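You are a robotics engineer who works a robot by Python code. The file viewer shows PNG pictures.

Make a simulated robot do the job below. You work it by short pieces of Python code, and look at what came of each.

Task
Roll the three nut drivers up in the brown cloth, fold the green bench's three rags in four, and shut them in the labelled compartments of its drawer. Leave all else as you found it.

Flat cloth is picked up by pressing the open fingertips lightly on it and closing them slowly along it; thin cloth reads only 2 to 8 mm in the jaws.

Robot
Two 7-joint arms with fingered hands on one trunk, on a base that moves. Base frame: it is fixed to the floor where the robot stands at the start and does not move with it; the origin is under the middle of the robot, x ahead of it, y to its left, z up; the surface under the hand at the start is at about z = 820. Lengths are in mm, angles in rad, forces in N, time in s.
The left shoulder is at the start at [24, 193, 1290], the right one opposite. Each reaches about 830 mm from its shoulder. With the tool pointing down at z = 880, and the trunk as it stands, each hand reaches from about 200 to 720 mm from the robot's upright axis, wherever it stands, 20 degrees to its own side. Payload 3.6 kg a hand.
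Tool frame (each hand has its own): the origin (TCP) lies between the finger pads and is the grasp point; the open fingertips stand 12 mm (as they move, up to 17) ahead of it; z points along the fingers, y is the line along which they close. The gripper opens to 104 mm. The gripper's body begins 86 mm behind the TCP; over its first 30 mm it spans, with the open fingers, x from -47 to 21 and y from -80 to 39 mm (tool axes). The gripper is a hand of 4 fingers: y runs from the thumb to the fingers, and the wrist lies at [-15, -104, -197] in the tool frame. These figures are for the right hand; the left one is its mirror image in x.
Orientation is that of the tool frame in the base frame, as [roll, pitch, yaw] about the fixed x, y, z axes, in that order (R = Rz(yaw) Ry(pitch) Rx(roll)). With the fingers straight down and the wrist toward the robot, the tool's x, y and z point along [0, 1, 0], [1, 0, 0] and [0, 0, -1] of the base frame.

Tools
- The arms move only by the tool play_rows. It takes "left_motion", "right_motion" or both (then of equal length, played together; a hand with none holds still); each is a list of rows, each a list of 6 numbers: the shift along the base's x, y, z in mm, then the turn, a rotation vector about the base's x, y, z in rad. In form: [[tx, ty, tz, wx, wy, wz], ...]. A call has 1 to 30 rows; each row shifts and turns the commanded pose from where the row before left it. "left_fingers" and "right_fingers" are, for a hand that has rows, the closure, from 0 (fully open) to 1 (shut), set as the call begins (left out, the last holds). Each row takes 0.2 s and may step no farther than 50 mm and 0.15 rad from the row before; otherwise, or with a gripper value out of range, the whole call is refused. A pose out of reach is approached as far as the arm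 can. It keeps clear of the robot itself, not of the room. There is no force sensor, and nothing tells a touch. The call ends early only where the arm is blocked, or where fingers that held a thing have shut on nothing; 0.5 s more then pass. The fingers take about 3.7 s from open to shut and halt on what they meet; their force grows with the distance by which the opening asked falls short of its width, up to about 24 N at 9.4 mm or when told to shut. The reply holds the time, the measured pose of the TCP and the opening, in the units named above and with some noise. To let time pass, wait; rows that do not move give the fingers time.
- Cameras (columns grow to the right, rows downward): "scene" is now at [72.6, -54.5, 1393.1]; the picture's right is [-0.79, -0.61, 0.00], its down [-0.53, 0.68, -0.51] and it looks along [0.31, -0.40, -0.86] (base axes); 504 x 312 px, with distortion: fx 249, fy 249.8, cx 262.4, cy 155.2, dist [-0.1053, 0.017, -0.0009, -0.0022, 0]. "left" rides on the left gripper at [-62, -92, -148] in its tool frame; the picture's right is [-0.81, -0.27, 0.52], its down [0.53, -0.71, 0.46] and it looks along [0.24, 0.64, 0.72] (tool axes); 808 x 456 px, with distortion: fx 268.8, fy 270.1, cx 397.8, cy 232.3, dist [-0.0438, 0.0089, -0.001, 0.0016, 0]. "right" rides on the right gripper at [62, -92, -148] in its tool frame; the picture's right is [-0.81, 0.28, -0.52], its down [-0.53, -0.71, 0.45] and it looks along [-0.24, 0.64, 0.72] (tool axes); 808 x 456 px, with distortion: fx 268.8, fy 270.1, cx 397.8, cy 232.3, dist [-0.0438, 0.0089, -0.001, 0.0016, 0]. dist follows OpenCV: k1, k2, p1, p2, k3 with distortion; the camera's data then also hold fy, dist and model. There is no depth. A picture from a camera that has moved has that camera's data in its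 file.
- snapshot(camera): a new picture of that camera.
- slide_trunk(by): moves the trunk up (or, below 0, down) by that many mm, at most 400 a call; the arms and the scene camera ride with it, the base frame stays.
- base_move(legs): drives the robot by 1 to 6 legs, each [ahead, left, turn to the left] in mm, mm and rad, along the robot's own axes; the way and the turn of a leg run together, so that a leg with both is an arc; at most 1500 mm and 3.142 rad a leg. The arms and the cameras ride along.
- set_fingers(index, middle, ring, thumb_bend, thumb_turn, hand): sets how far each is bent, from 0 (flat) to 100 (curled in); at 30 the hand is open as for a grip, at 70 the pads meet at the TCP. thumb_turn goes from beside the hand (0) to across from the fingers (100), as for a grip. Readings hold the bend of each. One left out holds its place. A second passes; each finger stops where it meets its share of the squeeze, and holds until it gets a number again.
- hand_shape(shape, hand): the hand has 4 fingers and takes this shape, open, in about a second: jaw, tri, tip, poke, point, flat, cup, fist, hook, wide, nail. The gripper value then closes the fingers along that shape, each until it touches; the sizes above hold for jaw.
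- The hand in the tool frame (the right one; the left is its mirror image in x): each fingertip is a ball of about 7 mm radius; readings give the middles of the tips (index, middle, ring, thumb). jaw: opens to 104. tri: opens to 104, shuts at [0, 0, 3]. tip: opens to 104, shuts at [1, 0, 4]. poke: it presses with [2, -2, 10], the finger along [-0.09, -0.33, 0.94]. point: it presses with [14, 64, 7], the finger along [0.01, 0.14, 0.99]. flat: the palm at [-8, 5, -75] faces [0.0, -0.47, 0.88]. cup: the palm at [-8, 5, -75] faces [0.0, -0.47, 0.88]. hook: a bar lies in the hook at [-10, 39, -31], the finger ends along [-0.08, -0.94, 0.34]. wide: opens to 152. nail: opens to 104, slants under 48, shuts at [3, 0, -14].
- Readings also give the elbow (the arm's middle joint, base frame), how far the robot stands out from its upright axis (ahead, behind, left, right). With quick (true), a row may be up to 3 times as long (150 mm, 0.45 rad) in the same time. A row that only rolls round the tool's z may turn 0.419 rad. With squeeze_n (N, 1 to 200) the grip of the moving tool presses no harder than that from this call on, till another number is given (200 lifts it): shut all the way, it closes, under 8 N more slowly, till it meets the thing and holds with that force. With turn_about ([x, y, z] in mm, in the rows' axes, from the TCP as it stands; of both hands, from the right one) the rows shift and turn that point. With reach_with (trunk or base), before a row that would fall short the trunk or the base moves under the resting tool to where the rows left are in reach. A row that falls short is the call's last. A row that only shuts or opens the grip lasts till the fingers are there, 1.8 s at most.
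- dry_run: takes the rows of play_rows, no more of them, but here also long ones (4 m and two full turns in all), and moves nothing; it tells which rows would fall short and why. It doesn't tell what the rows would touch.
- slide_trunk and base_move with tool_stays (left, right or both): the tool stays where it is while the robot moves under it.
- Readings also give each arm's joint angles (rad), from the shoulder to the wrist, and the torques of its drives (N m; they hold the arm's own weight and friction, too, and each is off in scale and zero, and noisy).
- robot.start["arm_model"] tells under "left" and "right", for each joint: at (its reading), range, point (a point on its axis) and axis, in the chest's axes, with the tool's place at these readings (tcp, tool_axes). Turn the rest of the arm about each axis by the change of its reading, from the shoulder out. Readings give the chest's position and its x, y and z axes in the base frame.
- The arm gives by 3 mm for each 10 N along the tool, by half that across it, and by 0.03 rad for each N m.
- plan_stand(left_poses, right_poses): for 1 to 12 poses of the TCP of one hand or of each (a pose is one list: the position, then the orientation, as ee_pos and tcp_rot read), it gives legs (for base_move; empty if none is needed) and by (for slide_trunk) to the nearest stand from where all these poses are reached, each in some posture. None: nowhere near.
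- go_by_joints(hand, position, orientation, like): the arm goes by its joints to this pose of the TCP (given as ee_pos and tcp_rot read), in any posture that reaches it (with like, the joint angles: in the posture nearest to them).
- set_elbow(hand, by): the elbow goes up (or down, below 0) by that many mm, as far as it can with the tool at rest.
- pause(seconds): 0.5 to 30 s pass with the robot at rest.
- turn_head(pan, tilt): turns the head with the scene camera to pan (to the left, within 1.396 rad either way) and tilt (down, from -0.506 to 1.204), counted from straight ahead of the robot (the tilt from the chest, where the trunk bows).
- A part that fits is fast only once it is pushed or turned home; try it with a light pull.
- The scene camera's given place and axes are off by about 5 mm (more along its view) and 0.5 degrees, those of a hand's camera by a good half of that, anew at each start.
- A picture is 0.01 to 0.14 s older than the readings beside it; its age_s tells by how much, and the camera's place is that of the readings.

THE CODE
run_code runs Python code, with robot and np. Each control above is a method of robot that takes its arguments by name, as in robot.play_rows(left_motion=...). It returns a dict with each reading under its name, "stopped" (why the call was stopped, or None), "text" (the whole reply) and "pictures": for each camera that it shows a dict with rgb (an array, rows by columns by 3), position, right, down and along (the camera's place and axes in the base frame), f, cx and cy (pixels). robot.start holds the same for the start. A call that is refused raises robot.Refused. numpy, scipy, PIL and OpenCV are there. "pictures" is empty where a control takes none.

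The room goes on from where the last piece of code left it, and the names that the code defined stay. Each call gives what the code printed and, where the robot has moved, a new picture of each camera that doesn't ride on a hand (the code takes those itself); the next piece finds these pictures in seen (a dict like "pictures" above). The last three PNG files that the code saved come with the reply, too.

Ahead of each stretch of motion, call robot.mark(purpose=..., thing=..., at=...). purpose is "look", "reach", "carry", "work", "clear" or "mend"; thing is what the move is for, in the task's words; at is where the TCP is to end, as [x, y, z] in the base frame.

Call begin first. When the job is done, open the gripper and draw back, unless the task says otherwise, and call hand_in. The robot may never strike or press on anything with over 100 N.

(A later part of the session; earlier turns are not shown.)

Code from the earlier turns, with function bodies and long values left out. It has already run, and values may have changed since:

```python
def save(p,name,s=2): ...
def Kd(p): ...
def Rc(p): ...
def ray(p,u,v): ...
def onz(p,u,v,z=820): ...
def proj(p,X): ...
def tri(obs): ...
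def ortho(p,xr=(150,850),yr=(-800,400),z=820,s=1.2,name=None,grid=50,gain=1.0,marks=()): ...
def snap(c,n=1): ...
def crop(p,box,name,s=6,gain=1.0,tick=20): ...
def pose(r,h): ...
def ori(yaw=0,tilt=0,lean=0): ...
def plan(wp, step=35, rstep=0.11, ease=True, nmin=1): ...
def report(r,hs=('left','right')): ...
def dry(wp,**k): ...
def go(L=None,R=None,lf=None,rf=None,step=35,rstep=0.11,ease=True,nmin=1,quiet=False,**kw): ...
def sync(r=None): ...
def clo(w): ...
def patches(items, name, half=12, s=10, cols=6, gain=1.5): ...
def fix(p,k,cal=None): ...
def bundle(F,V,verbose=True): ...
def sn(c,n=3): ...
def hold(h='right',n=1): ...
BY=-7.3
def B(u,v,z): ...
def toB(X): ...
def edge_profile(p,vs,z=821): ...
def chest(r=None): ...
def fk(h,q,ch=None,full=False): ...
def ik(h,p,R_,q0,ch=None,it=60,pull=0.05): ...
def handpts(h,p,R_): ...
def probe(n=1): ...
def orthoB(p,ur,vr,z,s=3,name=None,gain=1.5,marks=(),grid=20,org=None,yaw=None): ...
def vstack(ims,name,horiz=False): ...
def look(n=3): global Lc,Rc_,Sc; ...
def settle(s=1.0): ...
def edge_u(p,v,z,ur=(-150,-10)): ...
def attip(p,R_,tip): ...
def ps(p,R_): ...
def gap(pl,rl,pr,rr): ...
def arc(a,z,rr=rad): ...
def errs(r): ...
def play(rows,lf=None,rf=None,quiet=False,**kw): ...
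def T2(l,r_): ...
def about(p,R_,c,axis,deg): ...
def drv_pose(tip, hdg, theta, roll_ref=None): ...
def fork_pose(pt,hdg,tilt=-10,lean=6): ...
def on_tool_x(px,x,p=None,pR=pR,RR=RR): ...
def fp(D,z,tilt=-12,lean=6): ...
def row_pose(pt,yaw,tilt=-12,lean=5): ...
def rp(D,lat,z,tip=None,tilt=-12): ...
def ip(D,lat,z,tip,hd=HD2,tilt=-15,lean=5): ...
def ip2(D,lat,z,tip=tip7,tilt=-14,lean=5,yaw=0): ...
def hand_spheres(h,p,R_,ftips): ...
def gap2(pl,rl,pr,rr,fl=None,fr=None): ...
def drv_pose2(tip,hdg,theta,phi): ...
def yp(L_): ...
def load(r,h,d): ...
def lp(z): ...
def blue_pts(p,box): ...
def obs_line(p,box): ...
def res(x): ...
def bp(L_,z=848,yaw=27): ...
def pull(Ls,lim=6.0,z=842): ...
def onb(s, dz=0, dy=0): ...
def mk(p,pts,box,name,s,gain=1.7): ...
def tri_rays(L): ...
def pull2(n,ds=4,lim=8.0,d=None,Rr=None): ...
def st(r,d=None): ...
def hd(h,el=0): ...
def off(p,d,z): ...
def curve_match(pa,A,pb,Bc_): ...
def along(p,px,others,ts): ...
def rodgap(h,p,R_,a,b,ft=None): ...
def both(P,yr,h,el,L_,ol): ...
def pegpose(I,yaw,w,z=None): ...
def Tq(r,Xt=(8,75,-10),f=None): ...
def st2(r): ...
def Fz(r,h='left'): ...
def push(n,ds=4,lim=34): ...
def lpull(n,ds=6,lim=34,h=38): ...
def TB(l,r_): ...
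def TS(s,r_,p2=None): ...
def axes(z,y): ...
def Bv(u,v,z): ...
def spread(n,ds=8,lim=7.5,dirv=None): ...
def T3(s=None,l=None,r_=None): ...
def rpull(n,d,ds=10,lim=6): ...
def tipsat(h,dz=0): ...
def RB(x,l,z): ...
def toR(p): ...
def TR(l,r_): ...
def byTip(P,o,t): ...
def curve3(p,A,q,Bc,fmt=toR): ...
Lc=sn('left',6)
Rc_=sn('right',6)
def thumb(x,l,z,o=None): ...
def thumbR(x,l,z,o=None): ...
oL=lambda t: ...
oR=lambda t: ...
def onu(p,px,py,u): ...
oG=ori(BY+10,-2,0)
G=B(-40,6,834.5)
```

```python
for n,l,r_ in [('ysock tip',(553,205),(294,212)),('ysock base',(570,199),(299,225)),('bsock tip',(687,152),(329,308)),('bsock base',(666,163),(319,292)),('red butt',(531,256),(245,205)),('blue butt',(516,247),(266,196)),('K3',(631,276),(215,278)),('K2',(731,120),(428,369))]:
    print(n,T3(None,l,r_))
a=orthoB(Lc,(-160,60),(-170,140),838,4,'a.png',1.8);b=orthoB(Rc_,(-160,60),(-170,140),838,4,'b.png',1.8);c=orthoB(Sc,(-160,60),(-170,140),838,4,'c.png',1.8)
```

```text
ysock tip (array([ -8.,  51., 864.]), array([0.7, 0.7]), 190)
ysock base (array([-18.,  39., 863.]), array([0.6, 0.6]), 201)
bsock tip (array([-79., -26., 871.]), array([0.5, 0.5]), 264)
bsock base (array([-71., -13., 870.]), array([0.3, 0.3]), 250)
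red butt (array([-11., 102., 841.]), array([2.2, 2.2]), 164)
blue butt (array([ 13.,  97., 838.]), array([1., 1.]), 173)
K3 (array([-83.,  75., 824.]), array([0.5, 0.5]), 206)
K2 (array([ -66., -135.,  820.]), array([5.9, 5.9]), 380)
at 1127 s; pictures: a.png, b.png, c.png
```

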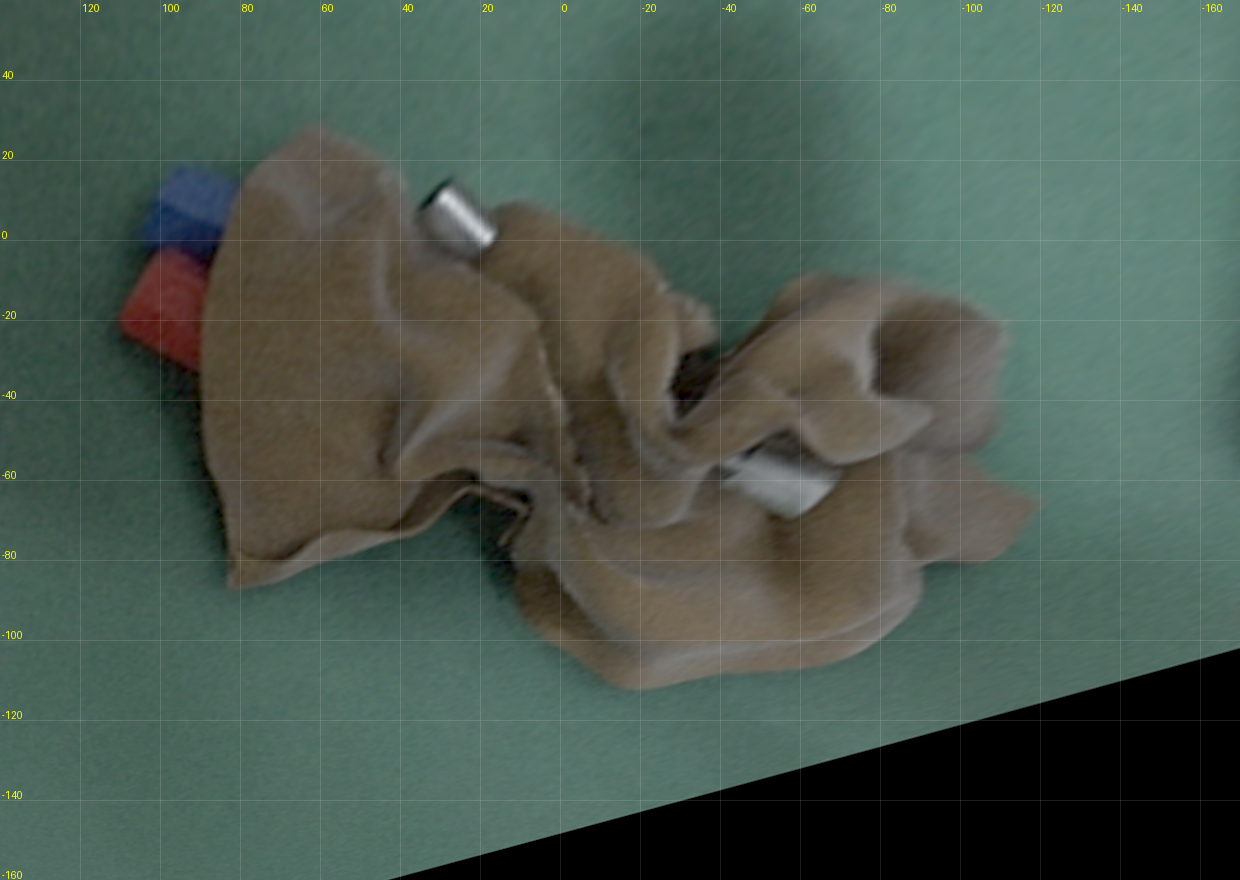

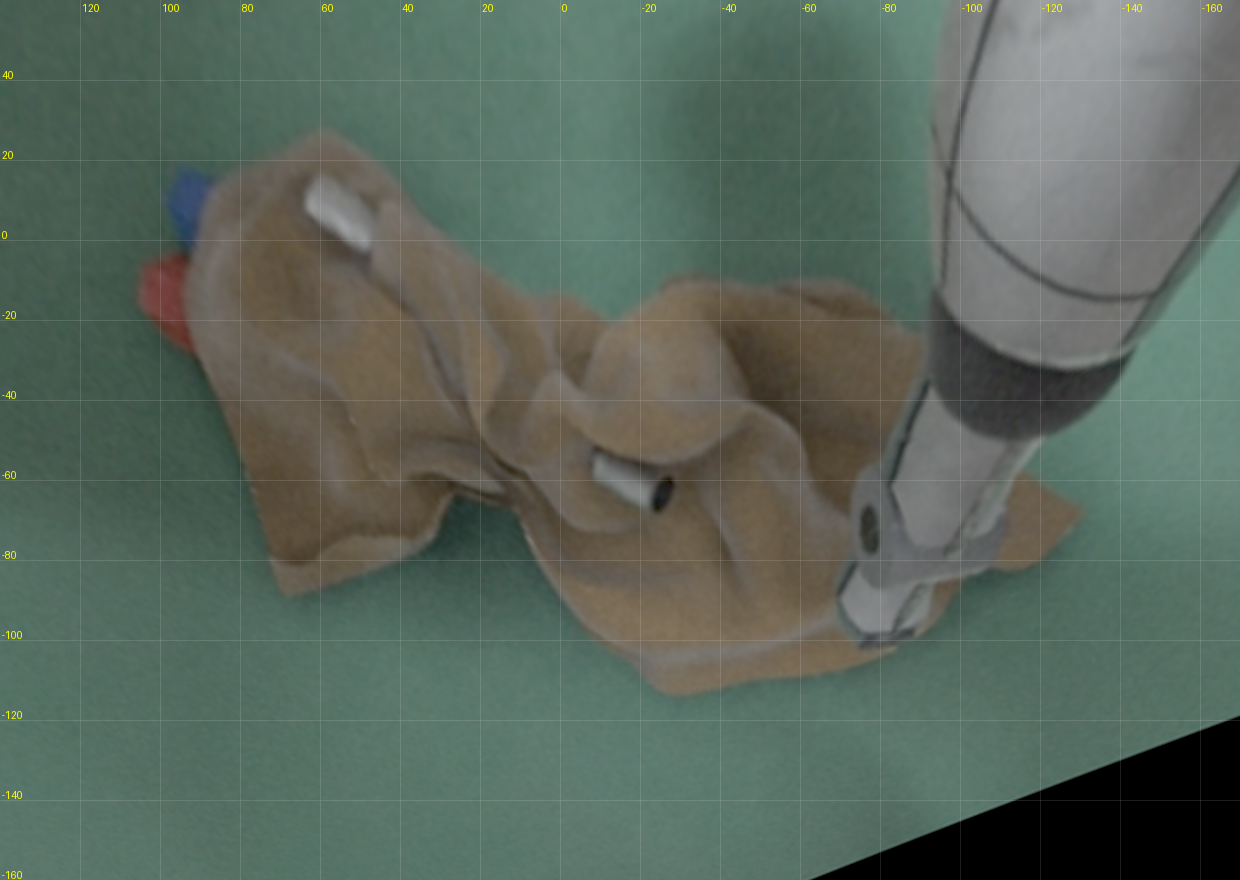

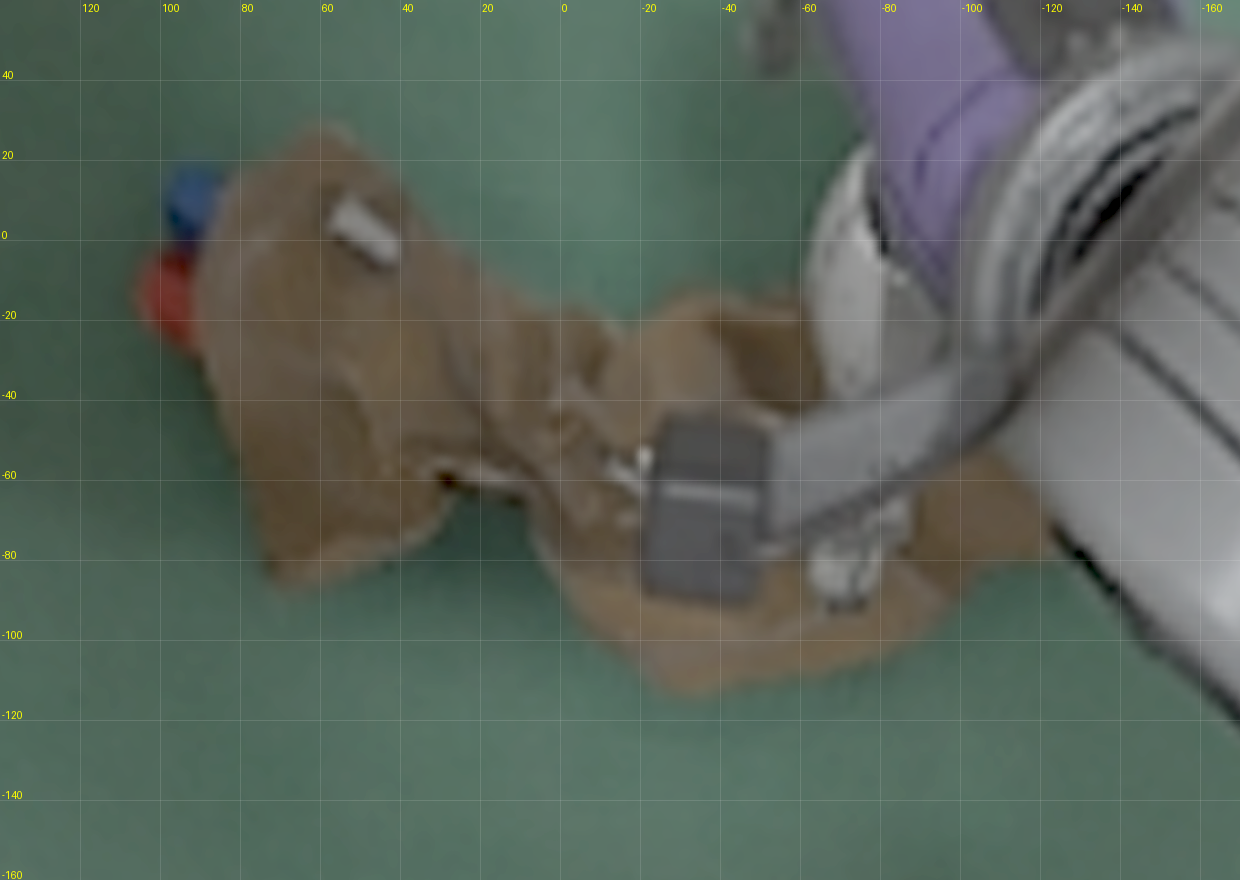

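```python
oK=ori(BY+52,-1.5,-3); PK=B(-72,65,831.3)
R=[(B(-65,-150,935),ori(BY+20,-10,8)),(B(-60,-235,925),ori(BY+35,-15,8))]
L=[(B(-50,150,925),ori(BY+12,-8,-3)),(PK+[0,0,48],oK)]
d=dry({'left':L,'right':R},step=30)
for a,b in zip(L,R): print(gap2(*a,*b))
if 'every row' in d['text']:
    robot.mark(purpose='mend',thing='brown cloth: left corner, to cover the drivers again',at=list(map(float,PK)))
    r=go(L=L,R=R,lf=clo(52),rf=clo(60),step=28)
    look(3)
    tp=tipsat('left',48)
    mk(Lc,tp,(300,100,700,456),'l.png',3); mk(Rc_,tp,(100,40,440,340),'r.png',4); orthoB(Lc,(-140,40),(-20,140),826,6,'a.png',1.8,marks=tp)
```

```text
dry 15 every row is in reach
left fingertips at the last pose, as now bent (base frame): [[445.0, 74.0, 876.0], [433.0, 86.0, 876.0], [421.0, 98.0, 878.0], [406.0, 43.0, 875.0]]
right fingertips at the last pose, as now bent (base frame): [[442.0, -208.0, 937.0], [450.0, -223.0, 935.0], [459.0, -238.0, 936.0], [353.0, -262.0, 909.0]]
(np.float64(185.5), 28, 28)
(np.float64(156.3), 28, 2)
left pos [424.5  60.6 878.8] err [-0.2 -0.4 -0.5] rerr [ 0.4 -0.1  0.2] w 49.8 bend [50.0, 50.0, 50.0, 52.0, 100.0] elbow [331.0, 285.0, 1124.0]
right pos [ 398.8 -238.5  925.7] err [ 0.3 -0.4  0.7] rerr [-0.1 -0.4  0.1] w 61.6 bend [47.0, 47.0, 47.0, 45.0, 100.0] elbow [80.0, -499.0, 1221.0]
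["left joints allow a turn about the tool's z of: [6.283, -0.698]", "right joints allow a turn about the tool's z of: [1.92, 0.0]"]
at 1131 s; pictures: scene, l.png, r.png, a.png
```

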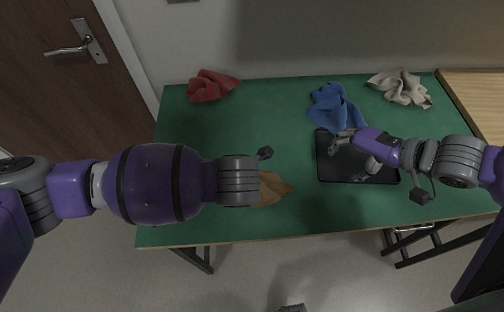

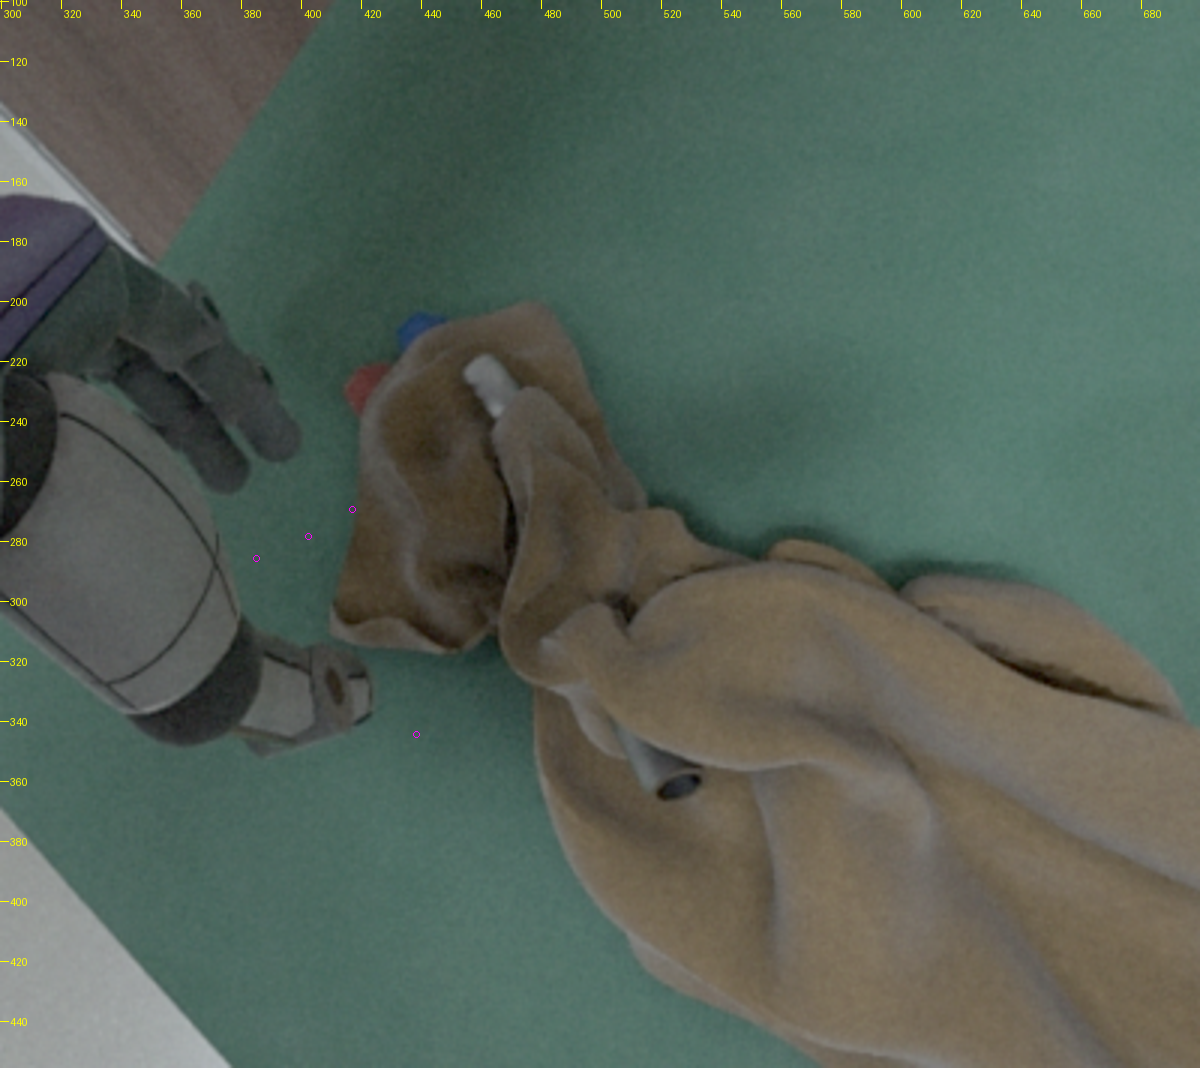

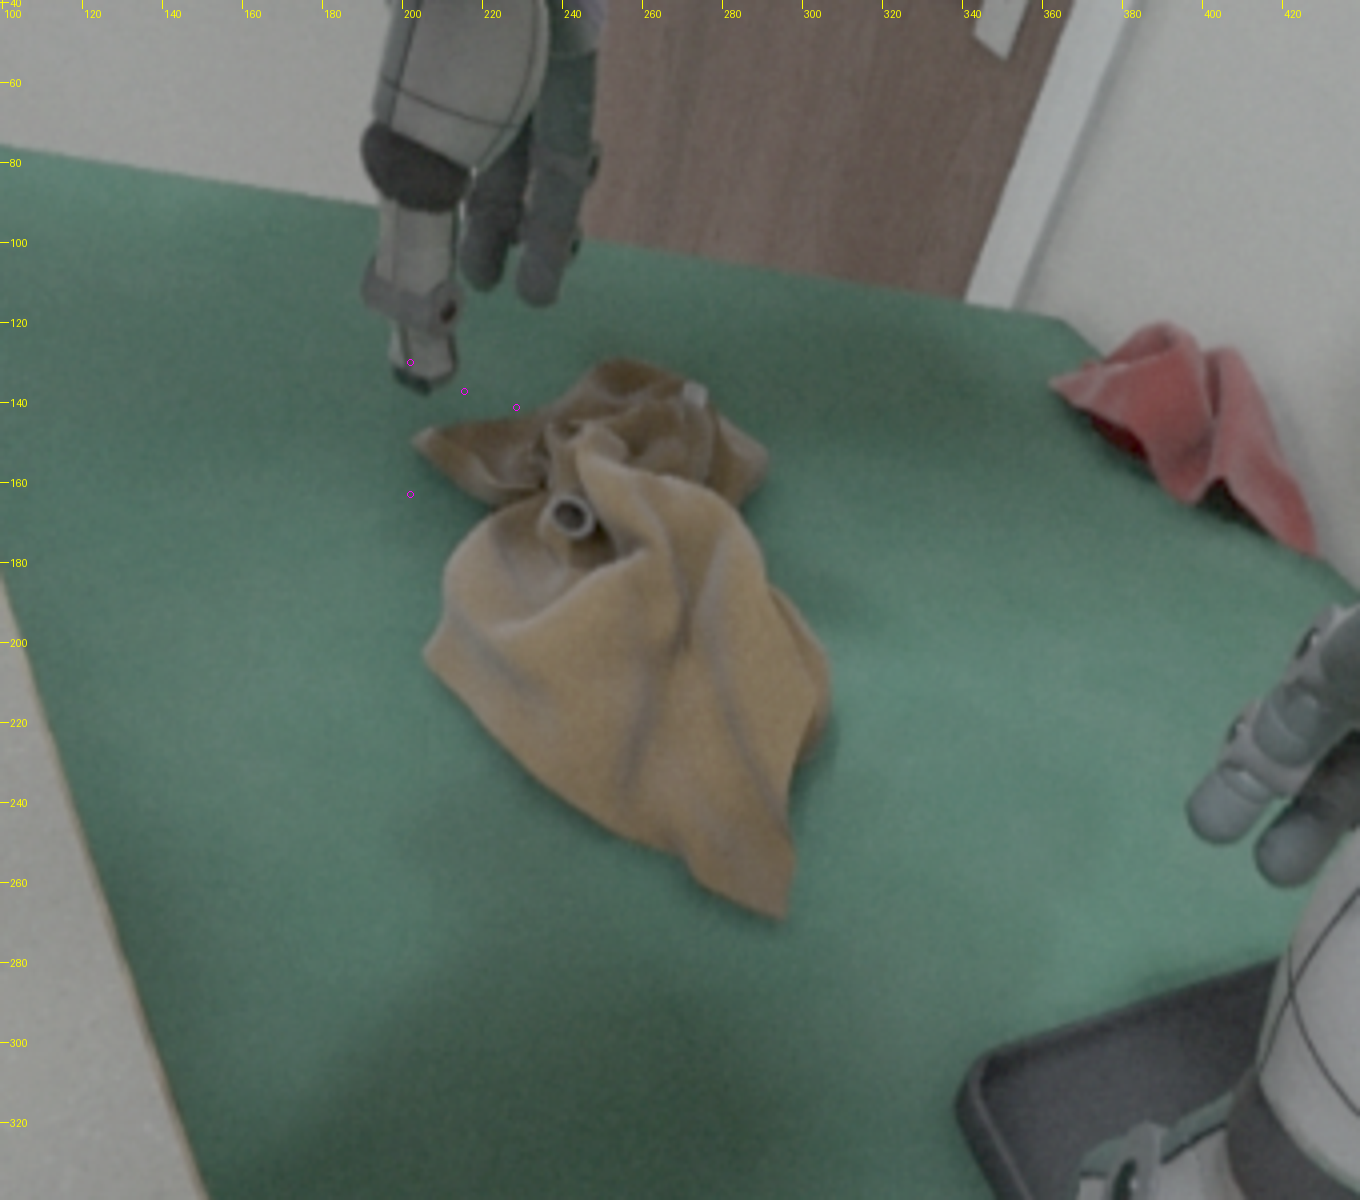

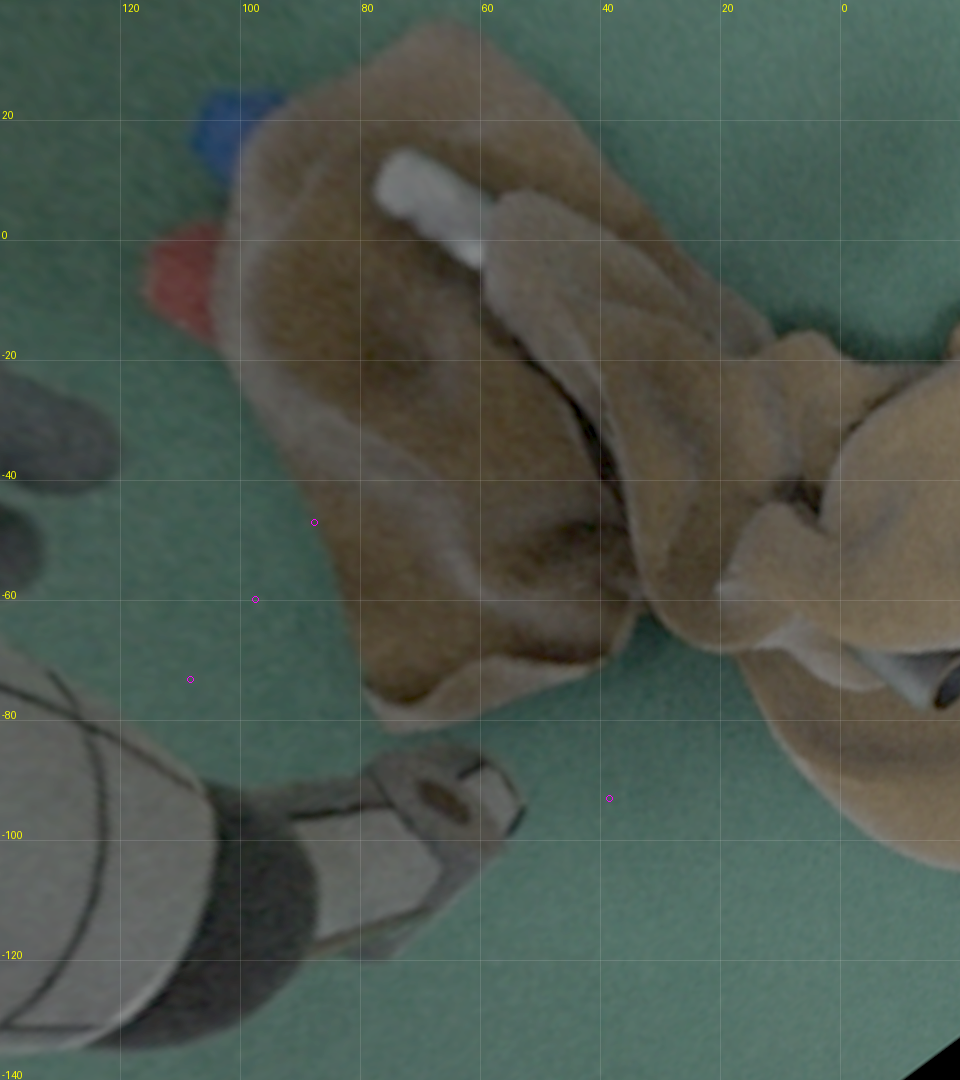

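```python
PK=B(-73,68,831.0)
r=go(L=[(PK+[0,0,12],oK),(PK,oK)],step=[20,6])
r=play(hold('left',4),lf=clo(22),squeeze_n=7)
r=play(hold('left',1),lf=1.0,squeeze_n=18)
r=go(L=[(PK+Bv(2,6,14),oK)],step=7)
look(3)
crop(Lc,(300,100,700,456),'l.png',3,1.8); crop(Rc_,(140,60,380,300),'r.png',5,1.8)
```

```text
left pos [424.2  63.5 832.4] err [ 0.1 -0.6  1.4] rerr [-0.   0.3  0. ] w 49.8 bend [50.0, 50.0, 50.0, 53.0, 100.0] elbow [320.0, 282.0, 1107.0]
["left joints allow a turn about the tool's z of: [6.283, -0.873]"]
left pos [424.5  64.5 831.5] err [0.4 0.4 0.5] rerr [0.4 0.1 0. ] w 17.1 bend [68.0, 65.0, 69.0, 62.0, 100.0] elbow [320.0, 282.0, 1107.0]
["left joints allow a turn about the tool's z of: [6.283, -0.873]"]
left pos [423.8  64.  830.7] err [-0.3 -0.1 -0.3] rerr [0.2 0.1 0. ] w 6.7 bend [71.0, 71.0, 71.0, 67.0, 100.0] elbow [320.0, 281.0, 1107.0]
["left joints allow a turn about the tool's z of: [6.283, -0.873]"]
left pos [426.9  69.5 844.8] err [ 0.  -0.3 -0.2] rerr [0.2 0.1 0. ] w 0.3 bend [70.0, 71.0, 72.0, 68.0, 100.0] elbow [322.0, 289.0, 1113.0]
["left joints allow a turn about the tool's z of: [6.283, -0.698]"]
at 1138 s; pictures: scene, l.png, r.png
```

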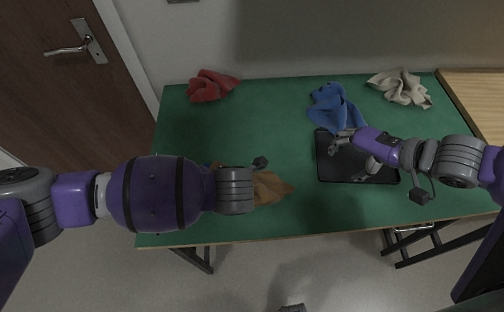

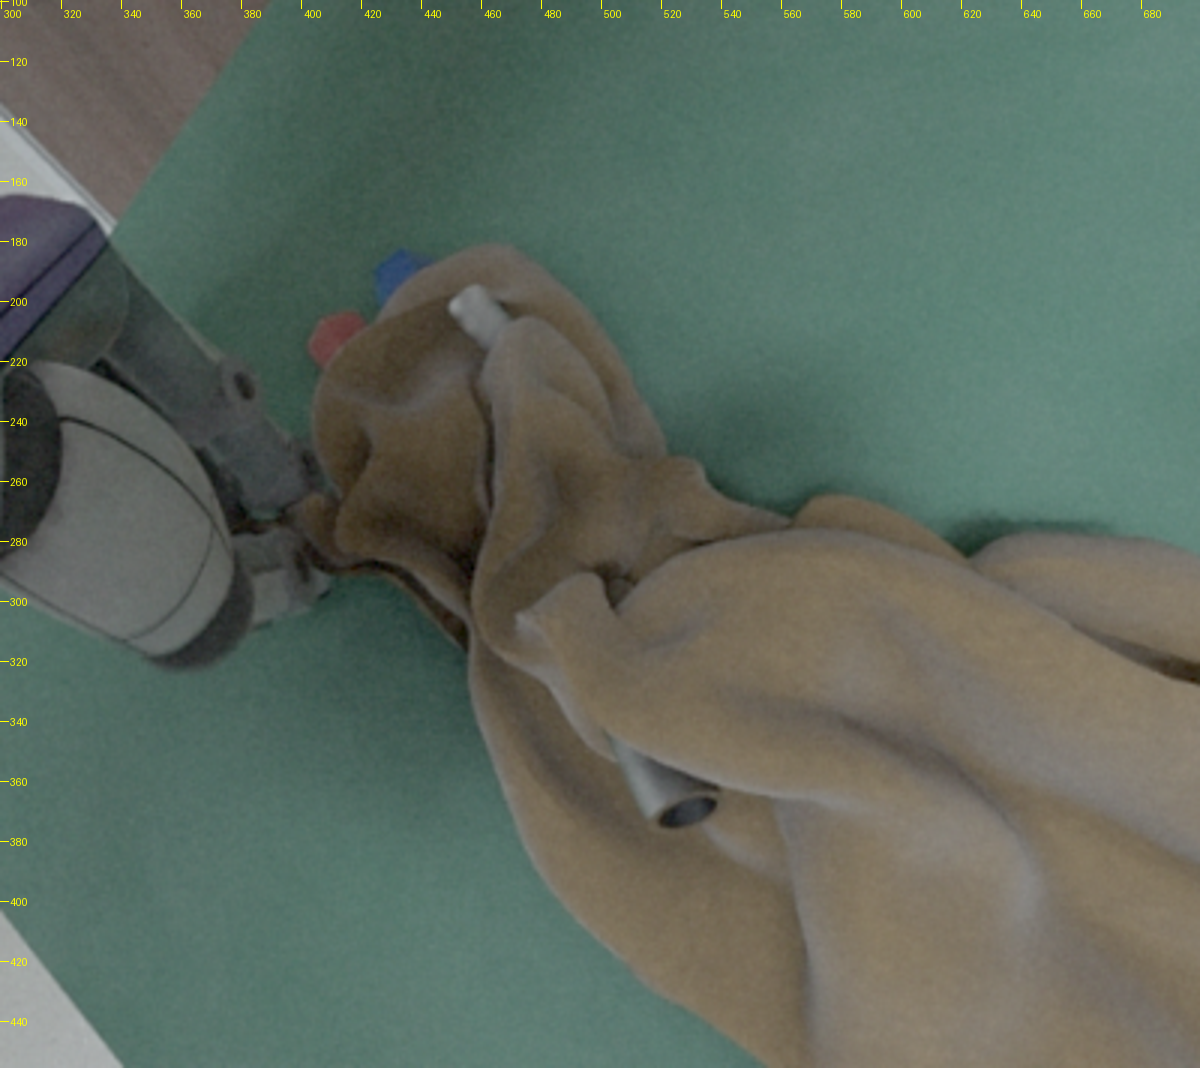

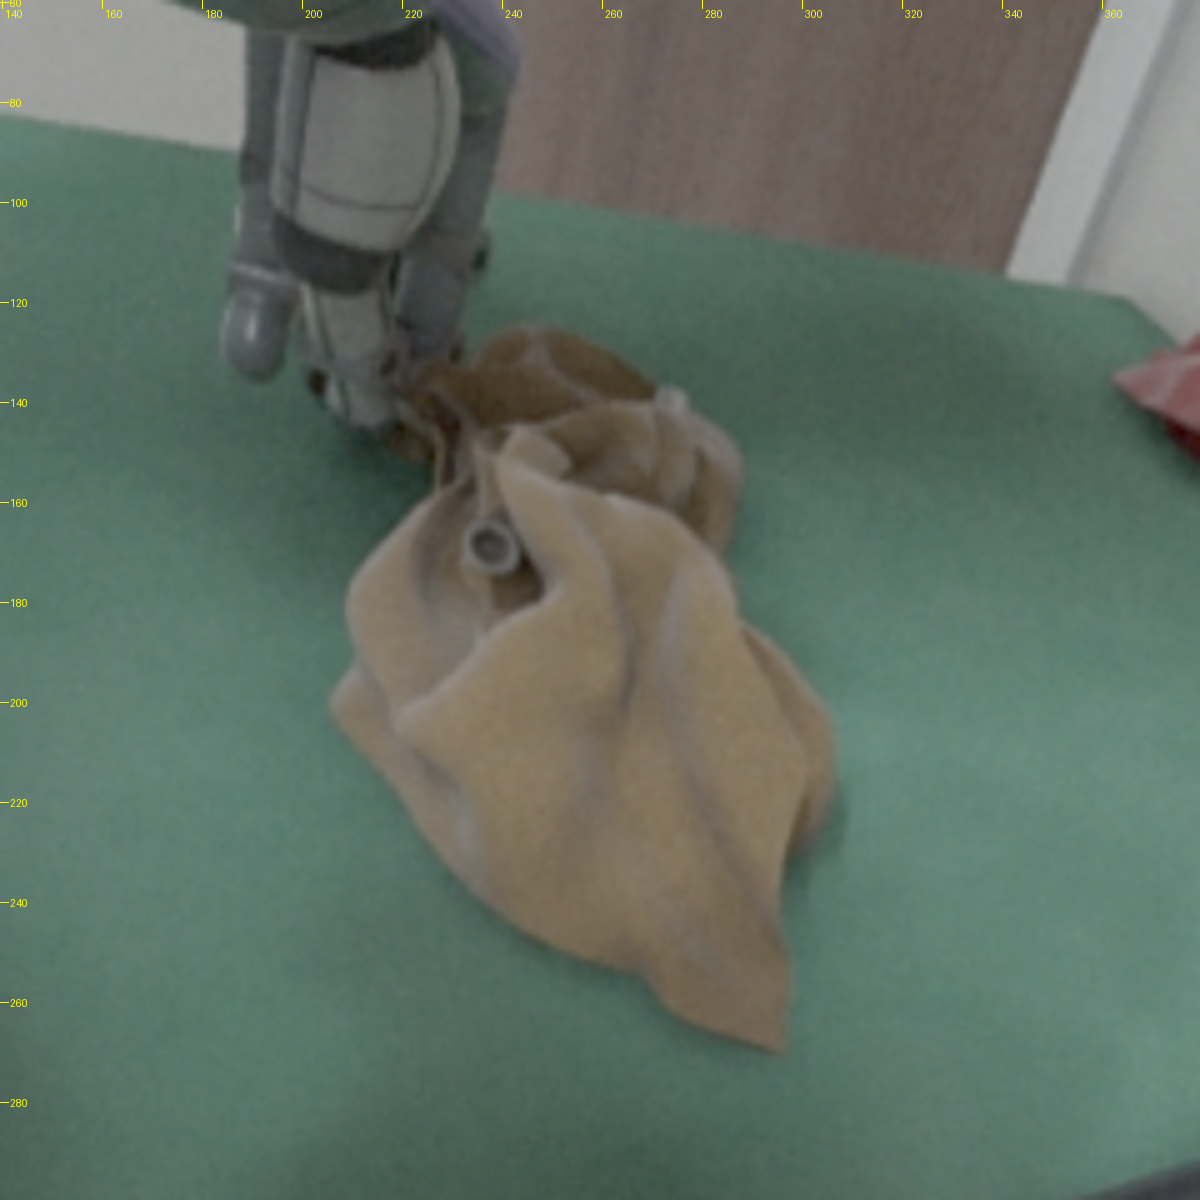

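```python
L=[(B(-60,100,862),ori(BY+30,-3,-3)),(B(-30,130,868),ori(BY-5,-5,-3))]
d=dry({'left':L},step=14)
if 'every row' in d['text']:
    robot.mark(purpose='mend',thing='brown cloth: draw it back over the drivers',at=list(map(float,L[-1][0])))
    r=go(L=L,step=12)
    look(3)
    crop(Lc,(300,60,700,400),'l.png',3,1.8); crop(Rc_,(140,60,380,300),'r.png',5,1.8); crop(Sc,(170,130,310,230),'s.png',8,1.5)
```

```text
dry 11 every row is in reach
left fingertips at the last pose, as now bent (base frame): [[478.0, 113.0, 864.0], [478.0, 129.0, 865.0], [480.0, 147.0, 866.0], [469.0, 121.0, 867.0]]
left pos [474.1 120.  867.9] err [-0.6 -0.2 -0.1] rerr [ 0.2 -0.1  0. ] w 0.0 bend [69.0, 71.0, 72.0, 69.0, 100.0] elbow [296.0, 406.0, 1209.0]
["left joints allow a turn about the tool's z of: [5.934, -2.094]"]
at 1141 s; pictures: scene, l.png, r.png, s.png
```

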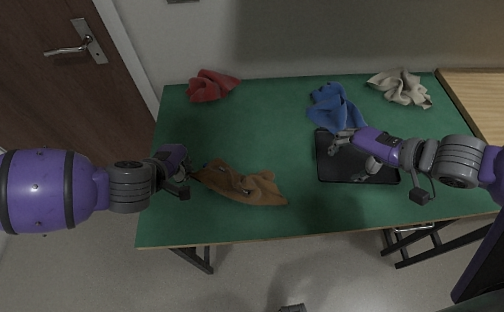

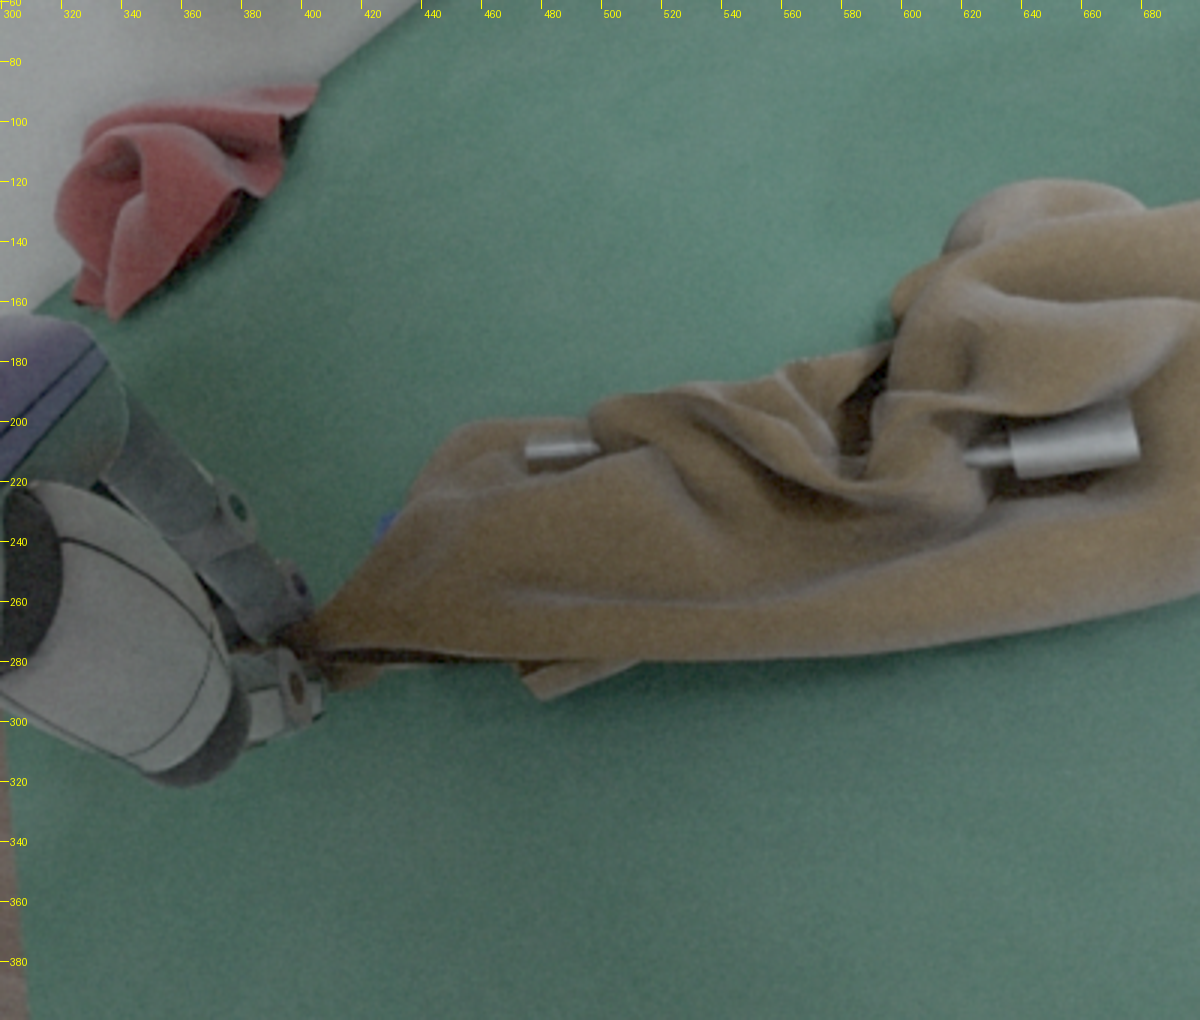

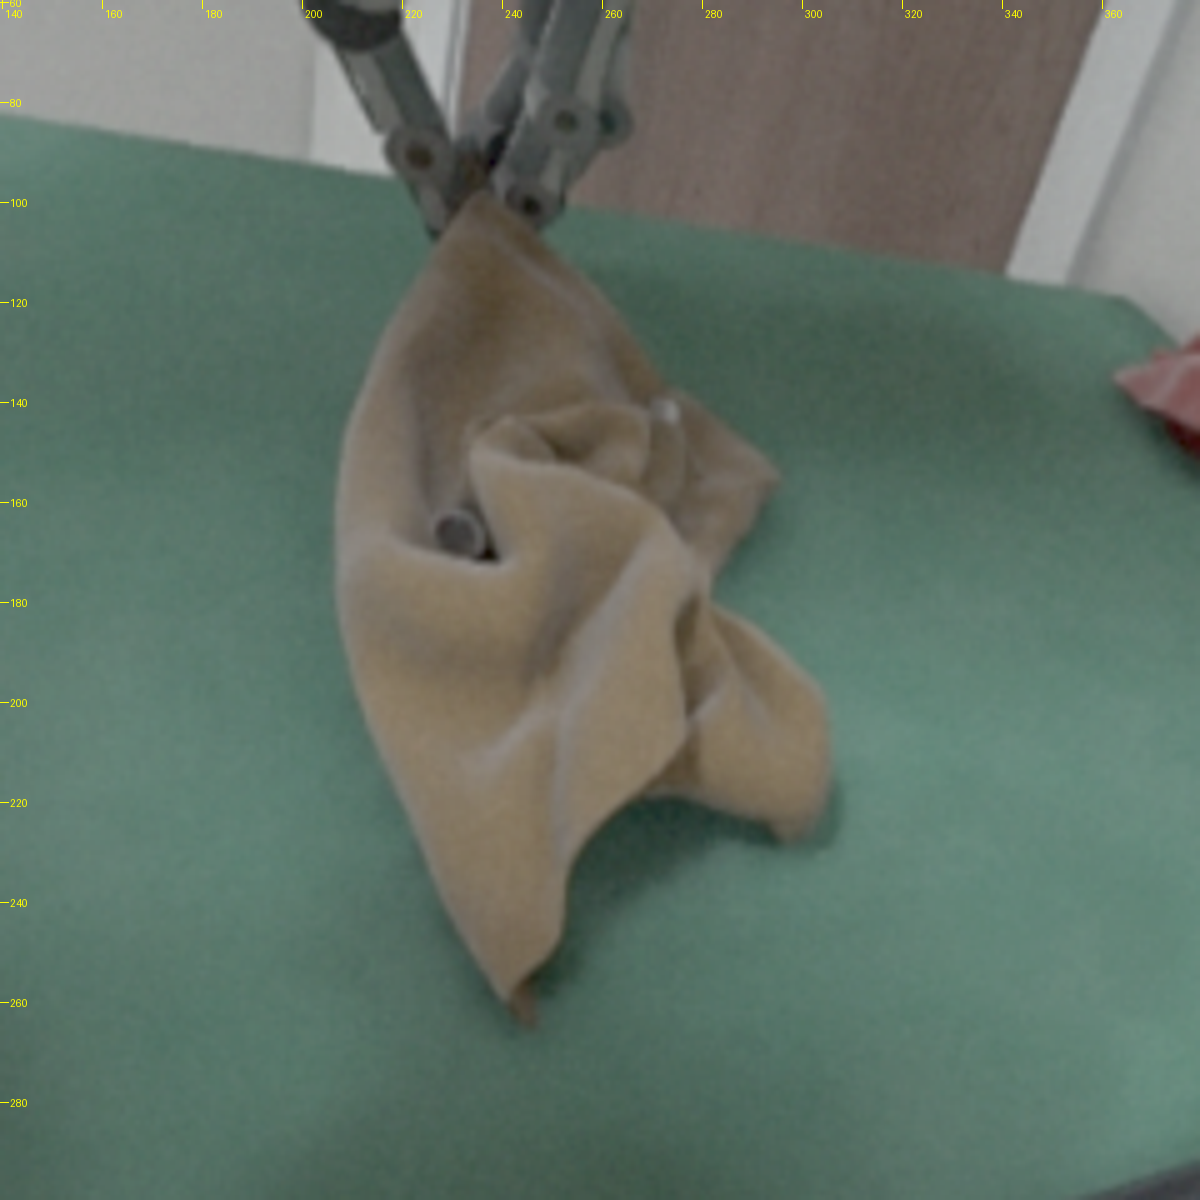

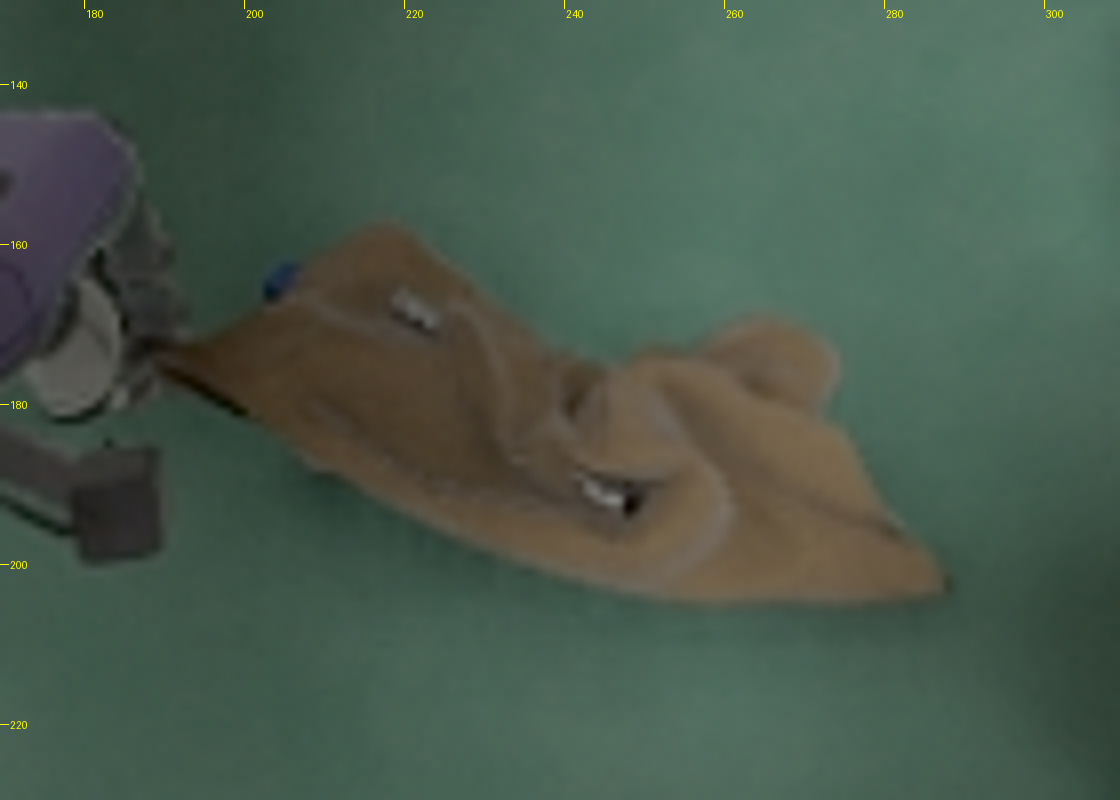

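```python
L=[(B(-4,152,868),ori(BY-22,-5,-3))]
r=go(L=L,step=8)
look(3)
crop(Lc,(300,40,740,380),'l.png',3,1.8); crop(Rc_,(140,60,380,300),'r.png',5,1.8); crop(Sc,(170,130,310,230),'s.png',8,1.5)
```

```text
left pos [502.7 138.6 868. ] err [-0.5 -0.1  0. ] rerr [ 0.4 -0.2 -0. ] w 0.0 bend [69.0, 71.0, 72.0, 69.0, 100.0] elbow [298.0, 413.0, 1238.0]
["left joints allow a turn about the tool's z of: [5.585, -2.618]"]
at 1143 s; pictures: scene, l.png, r.png, s.png
```

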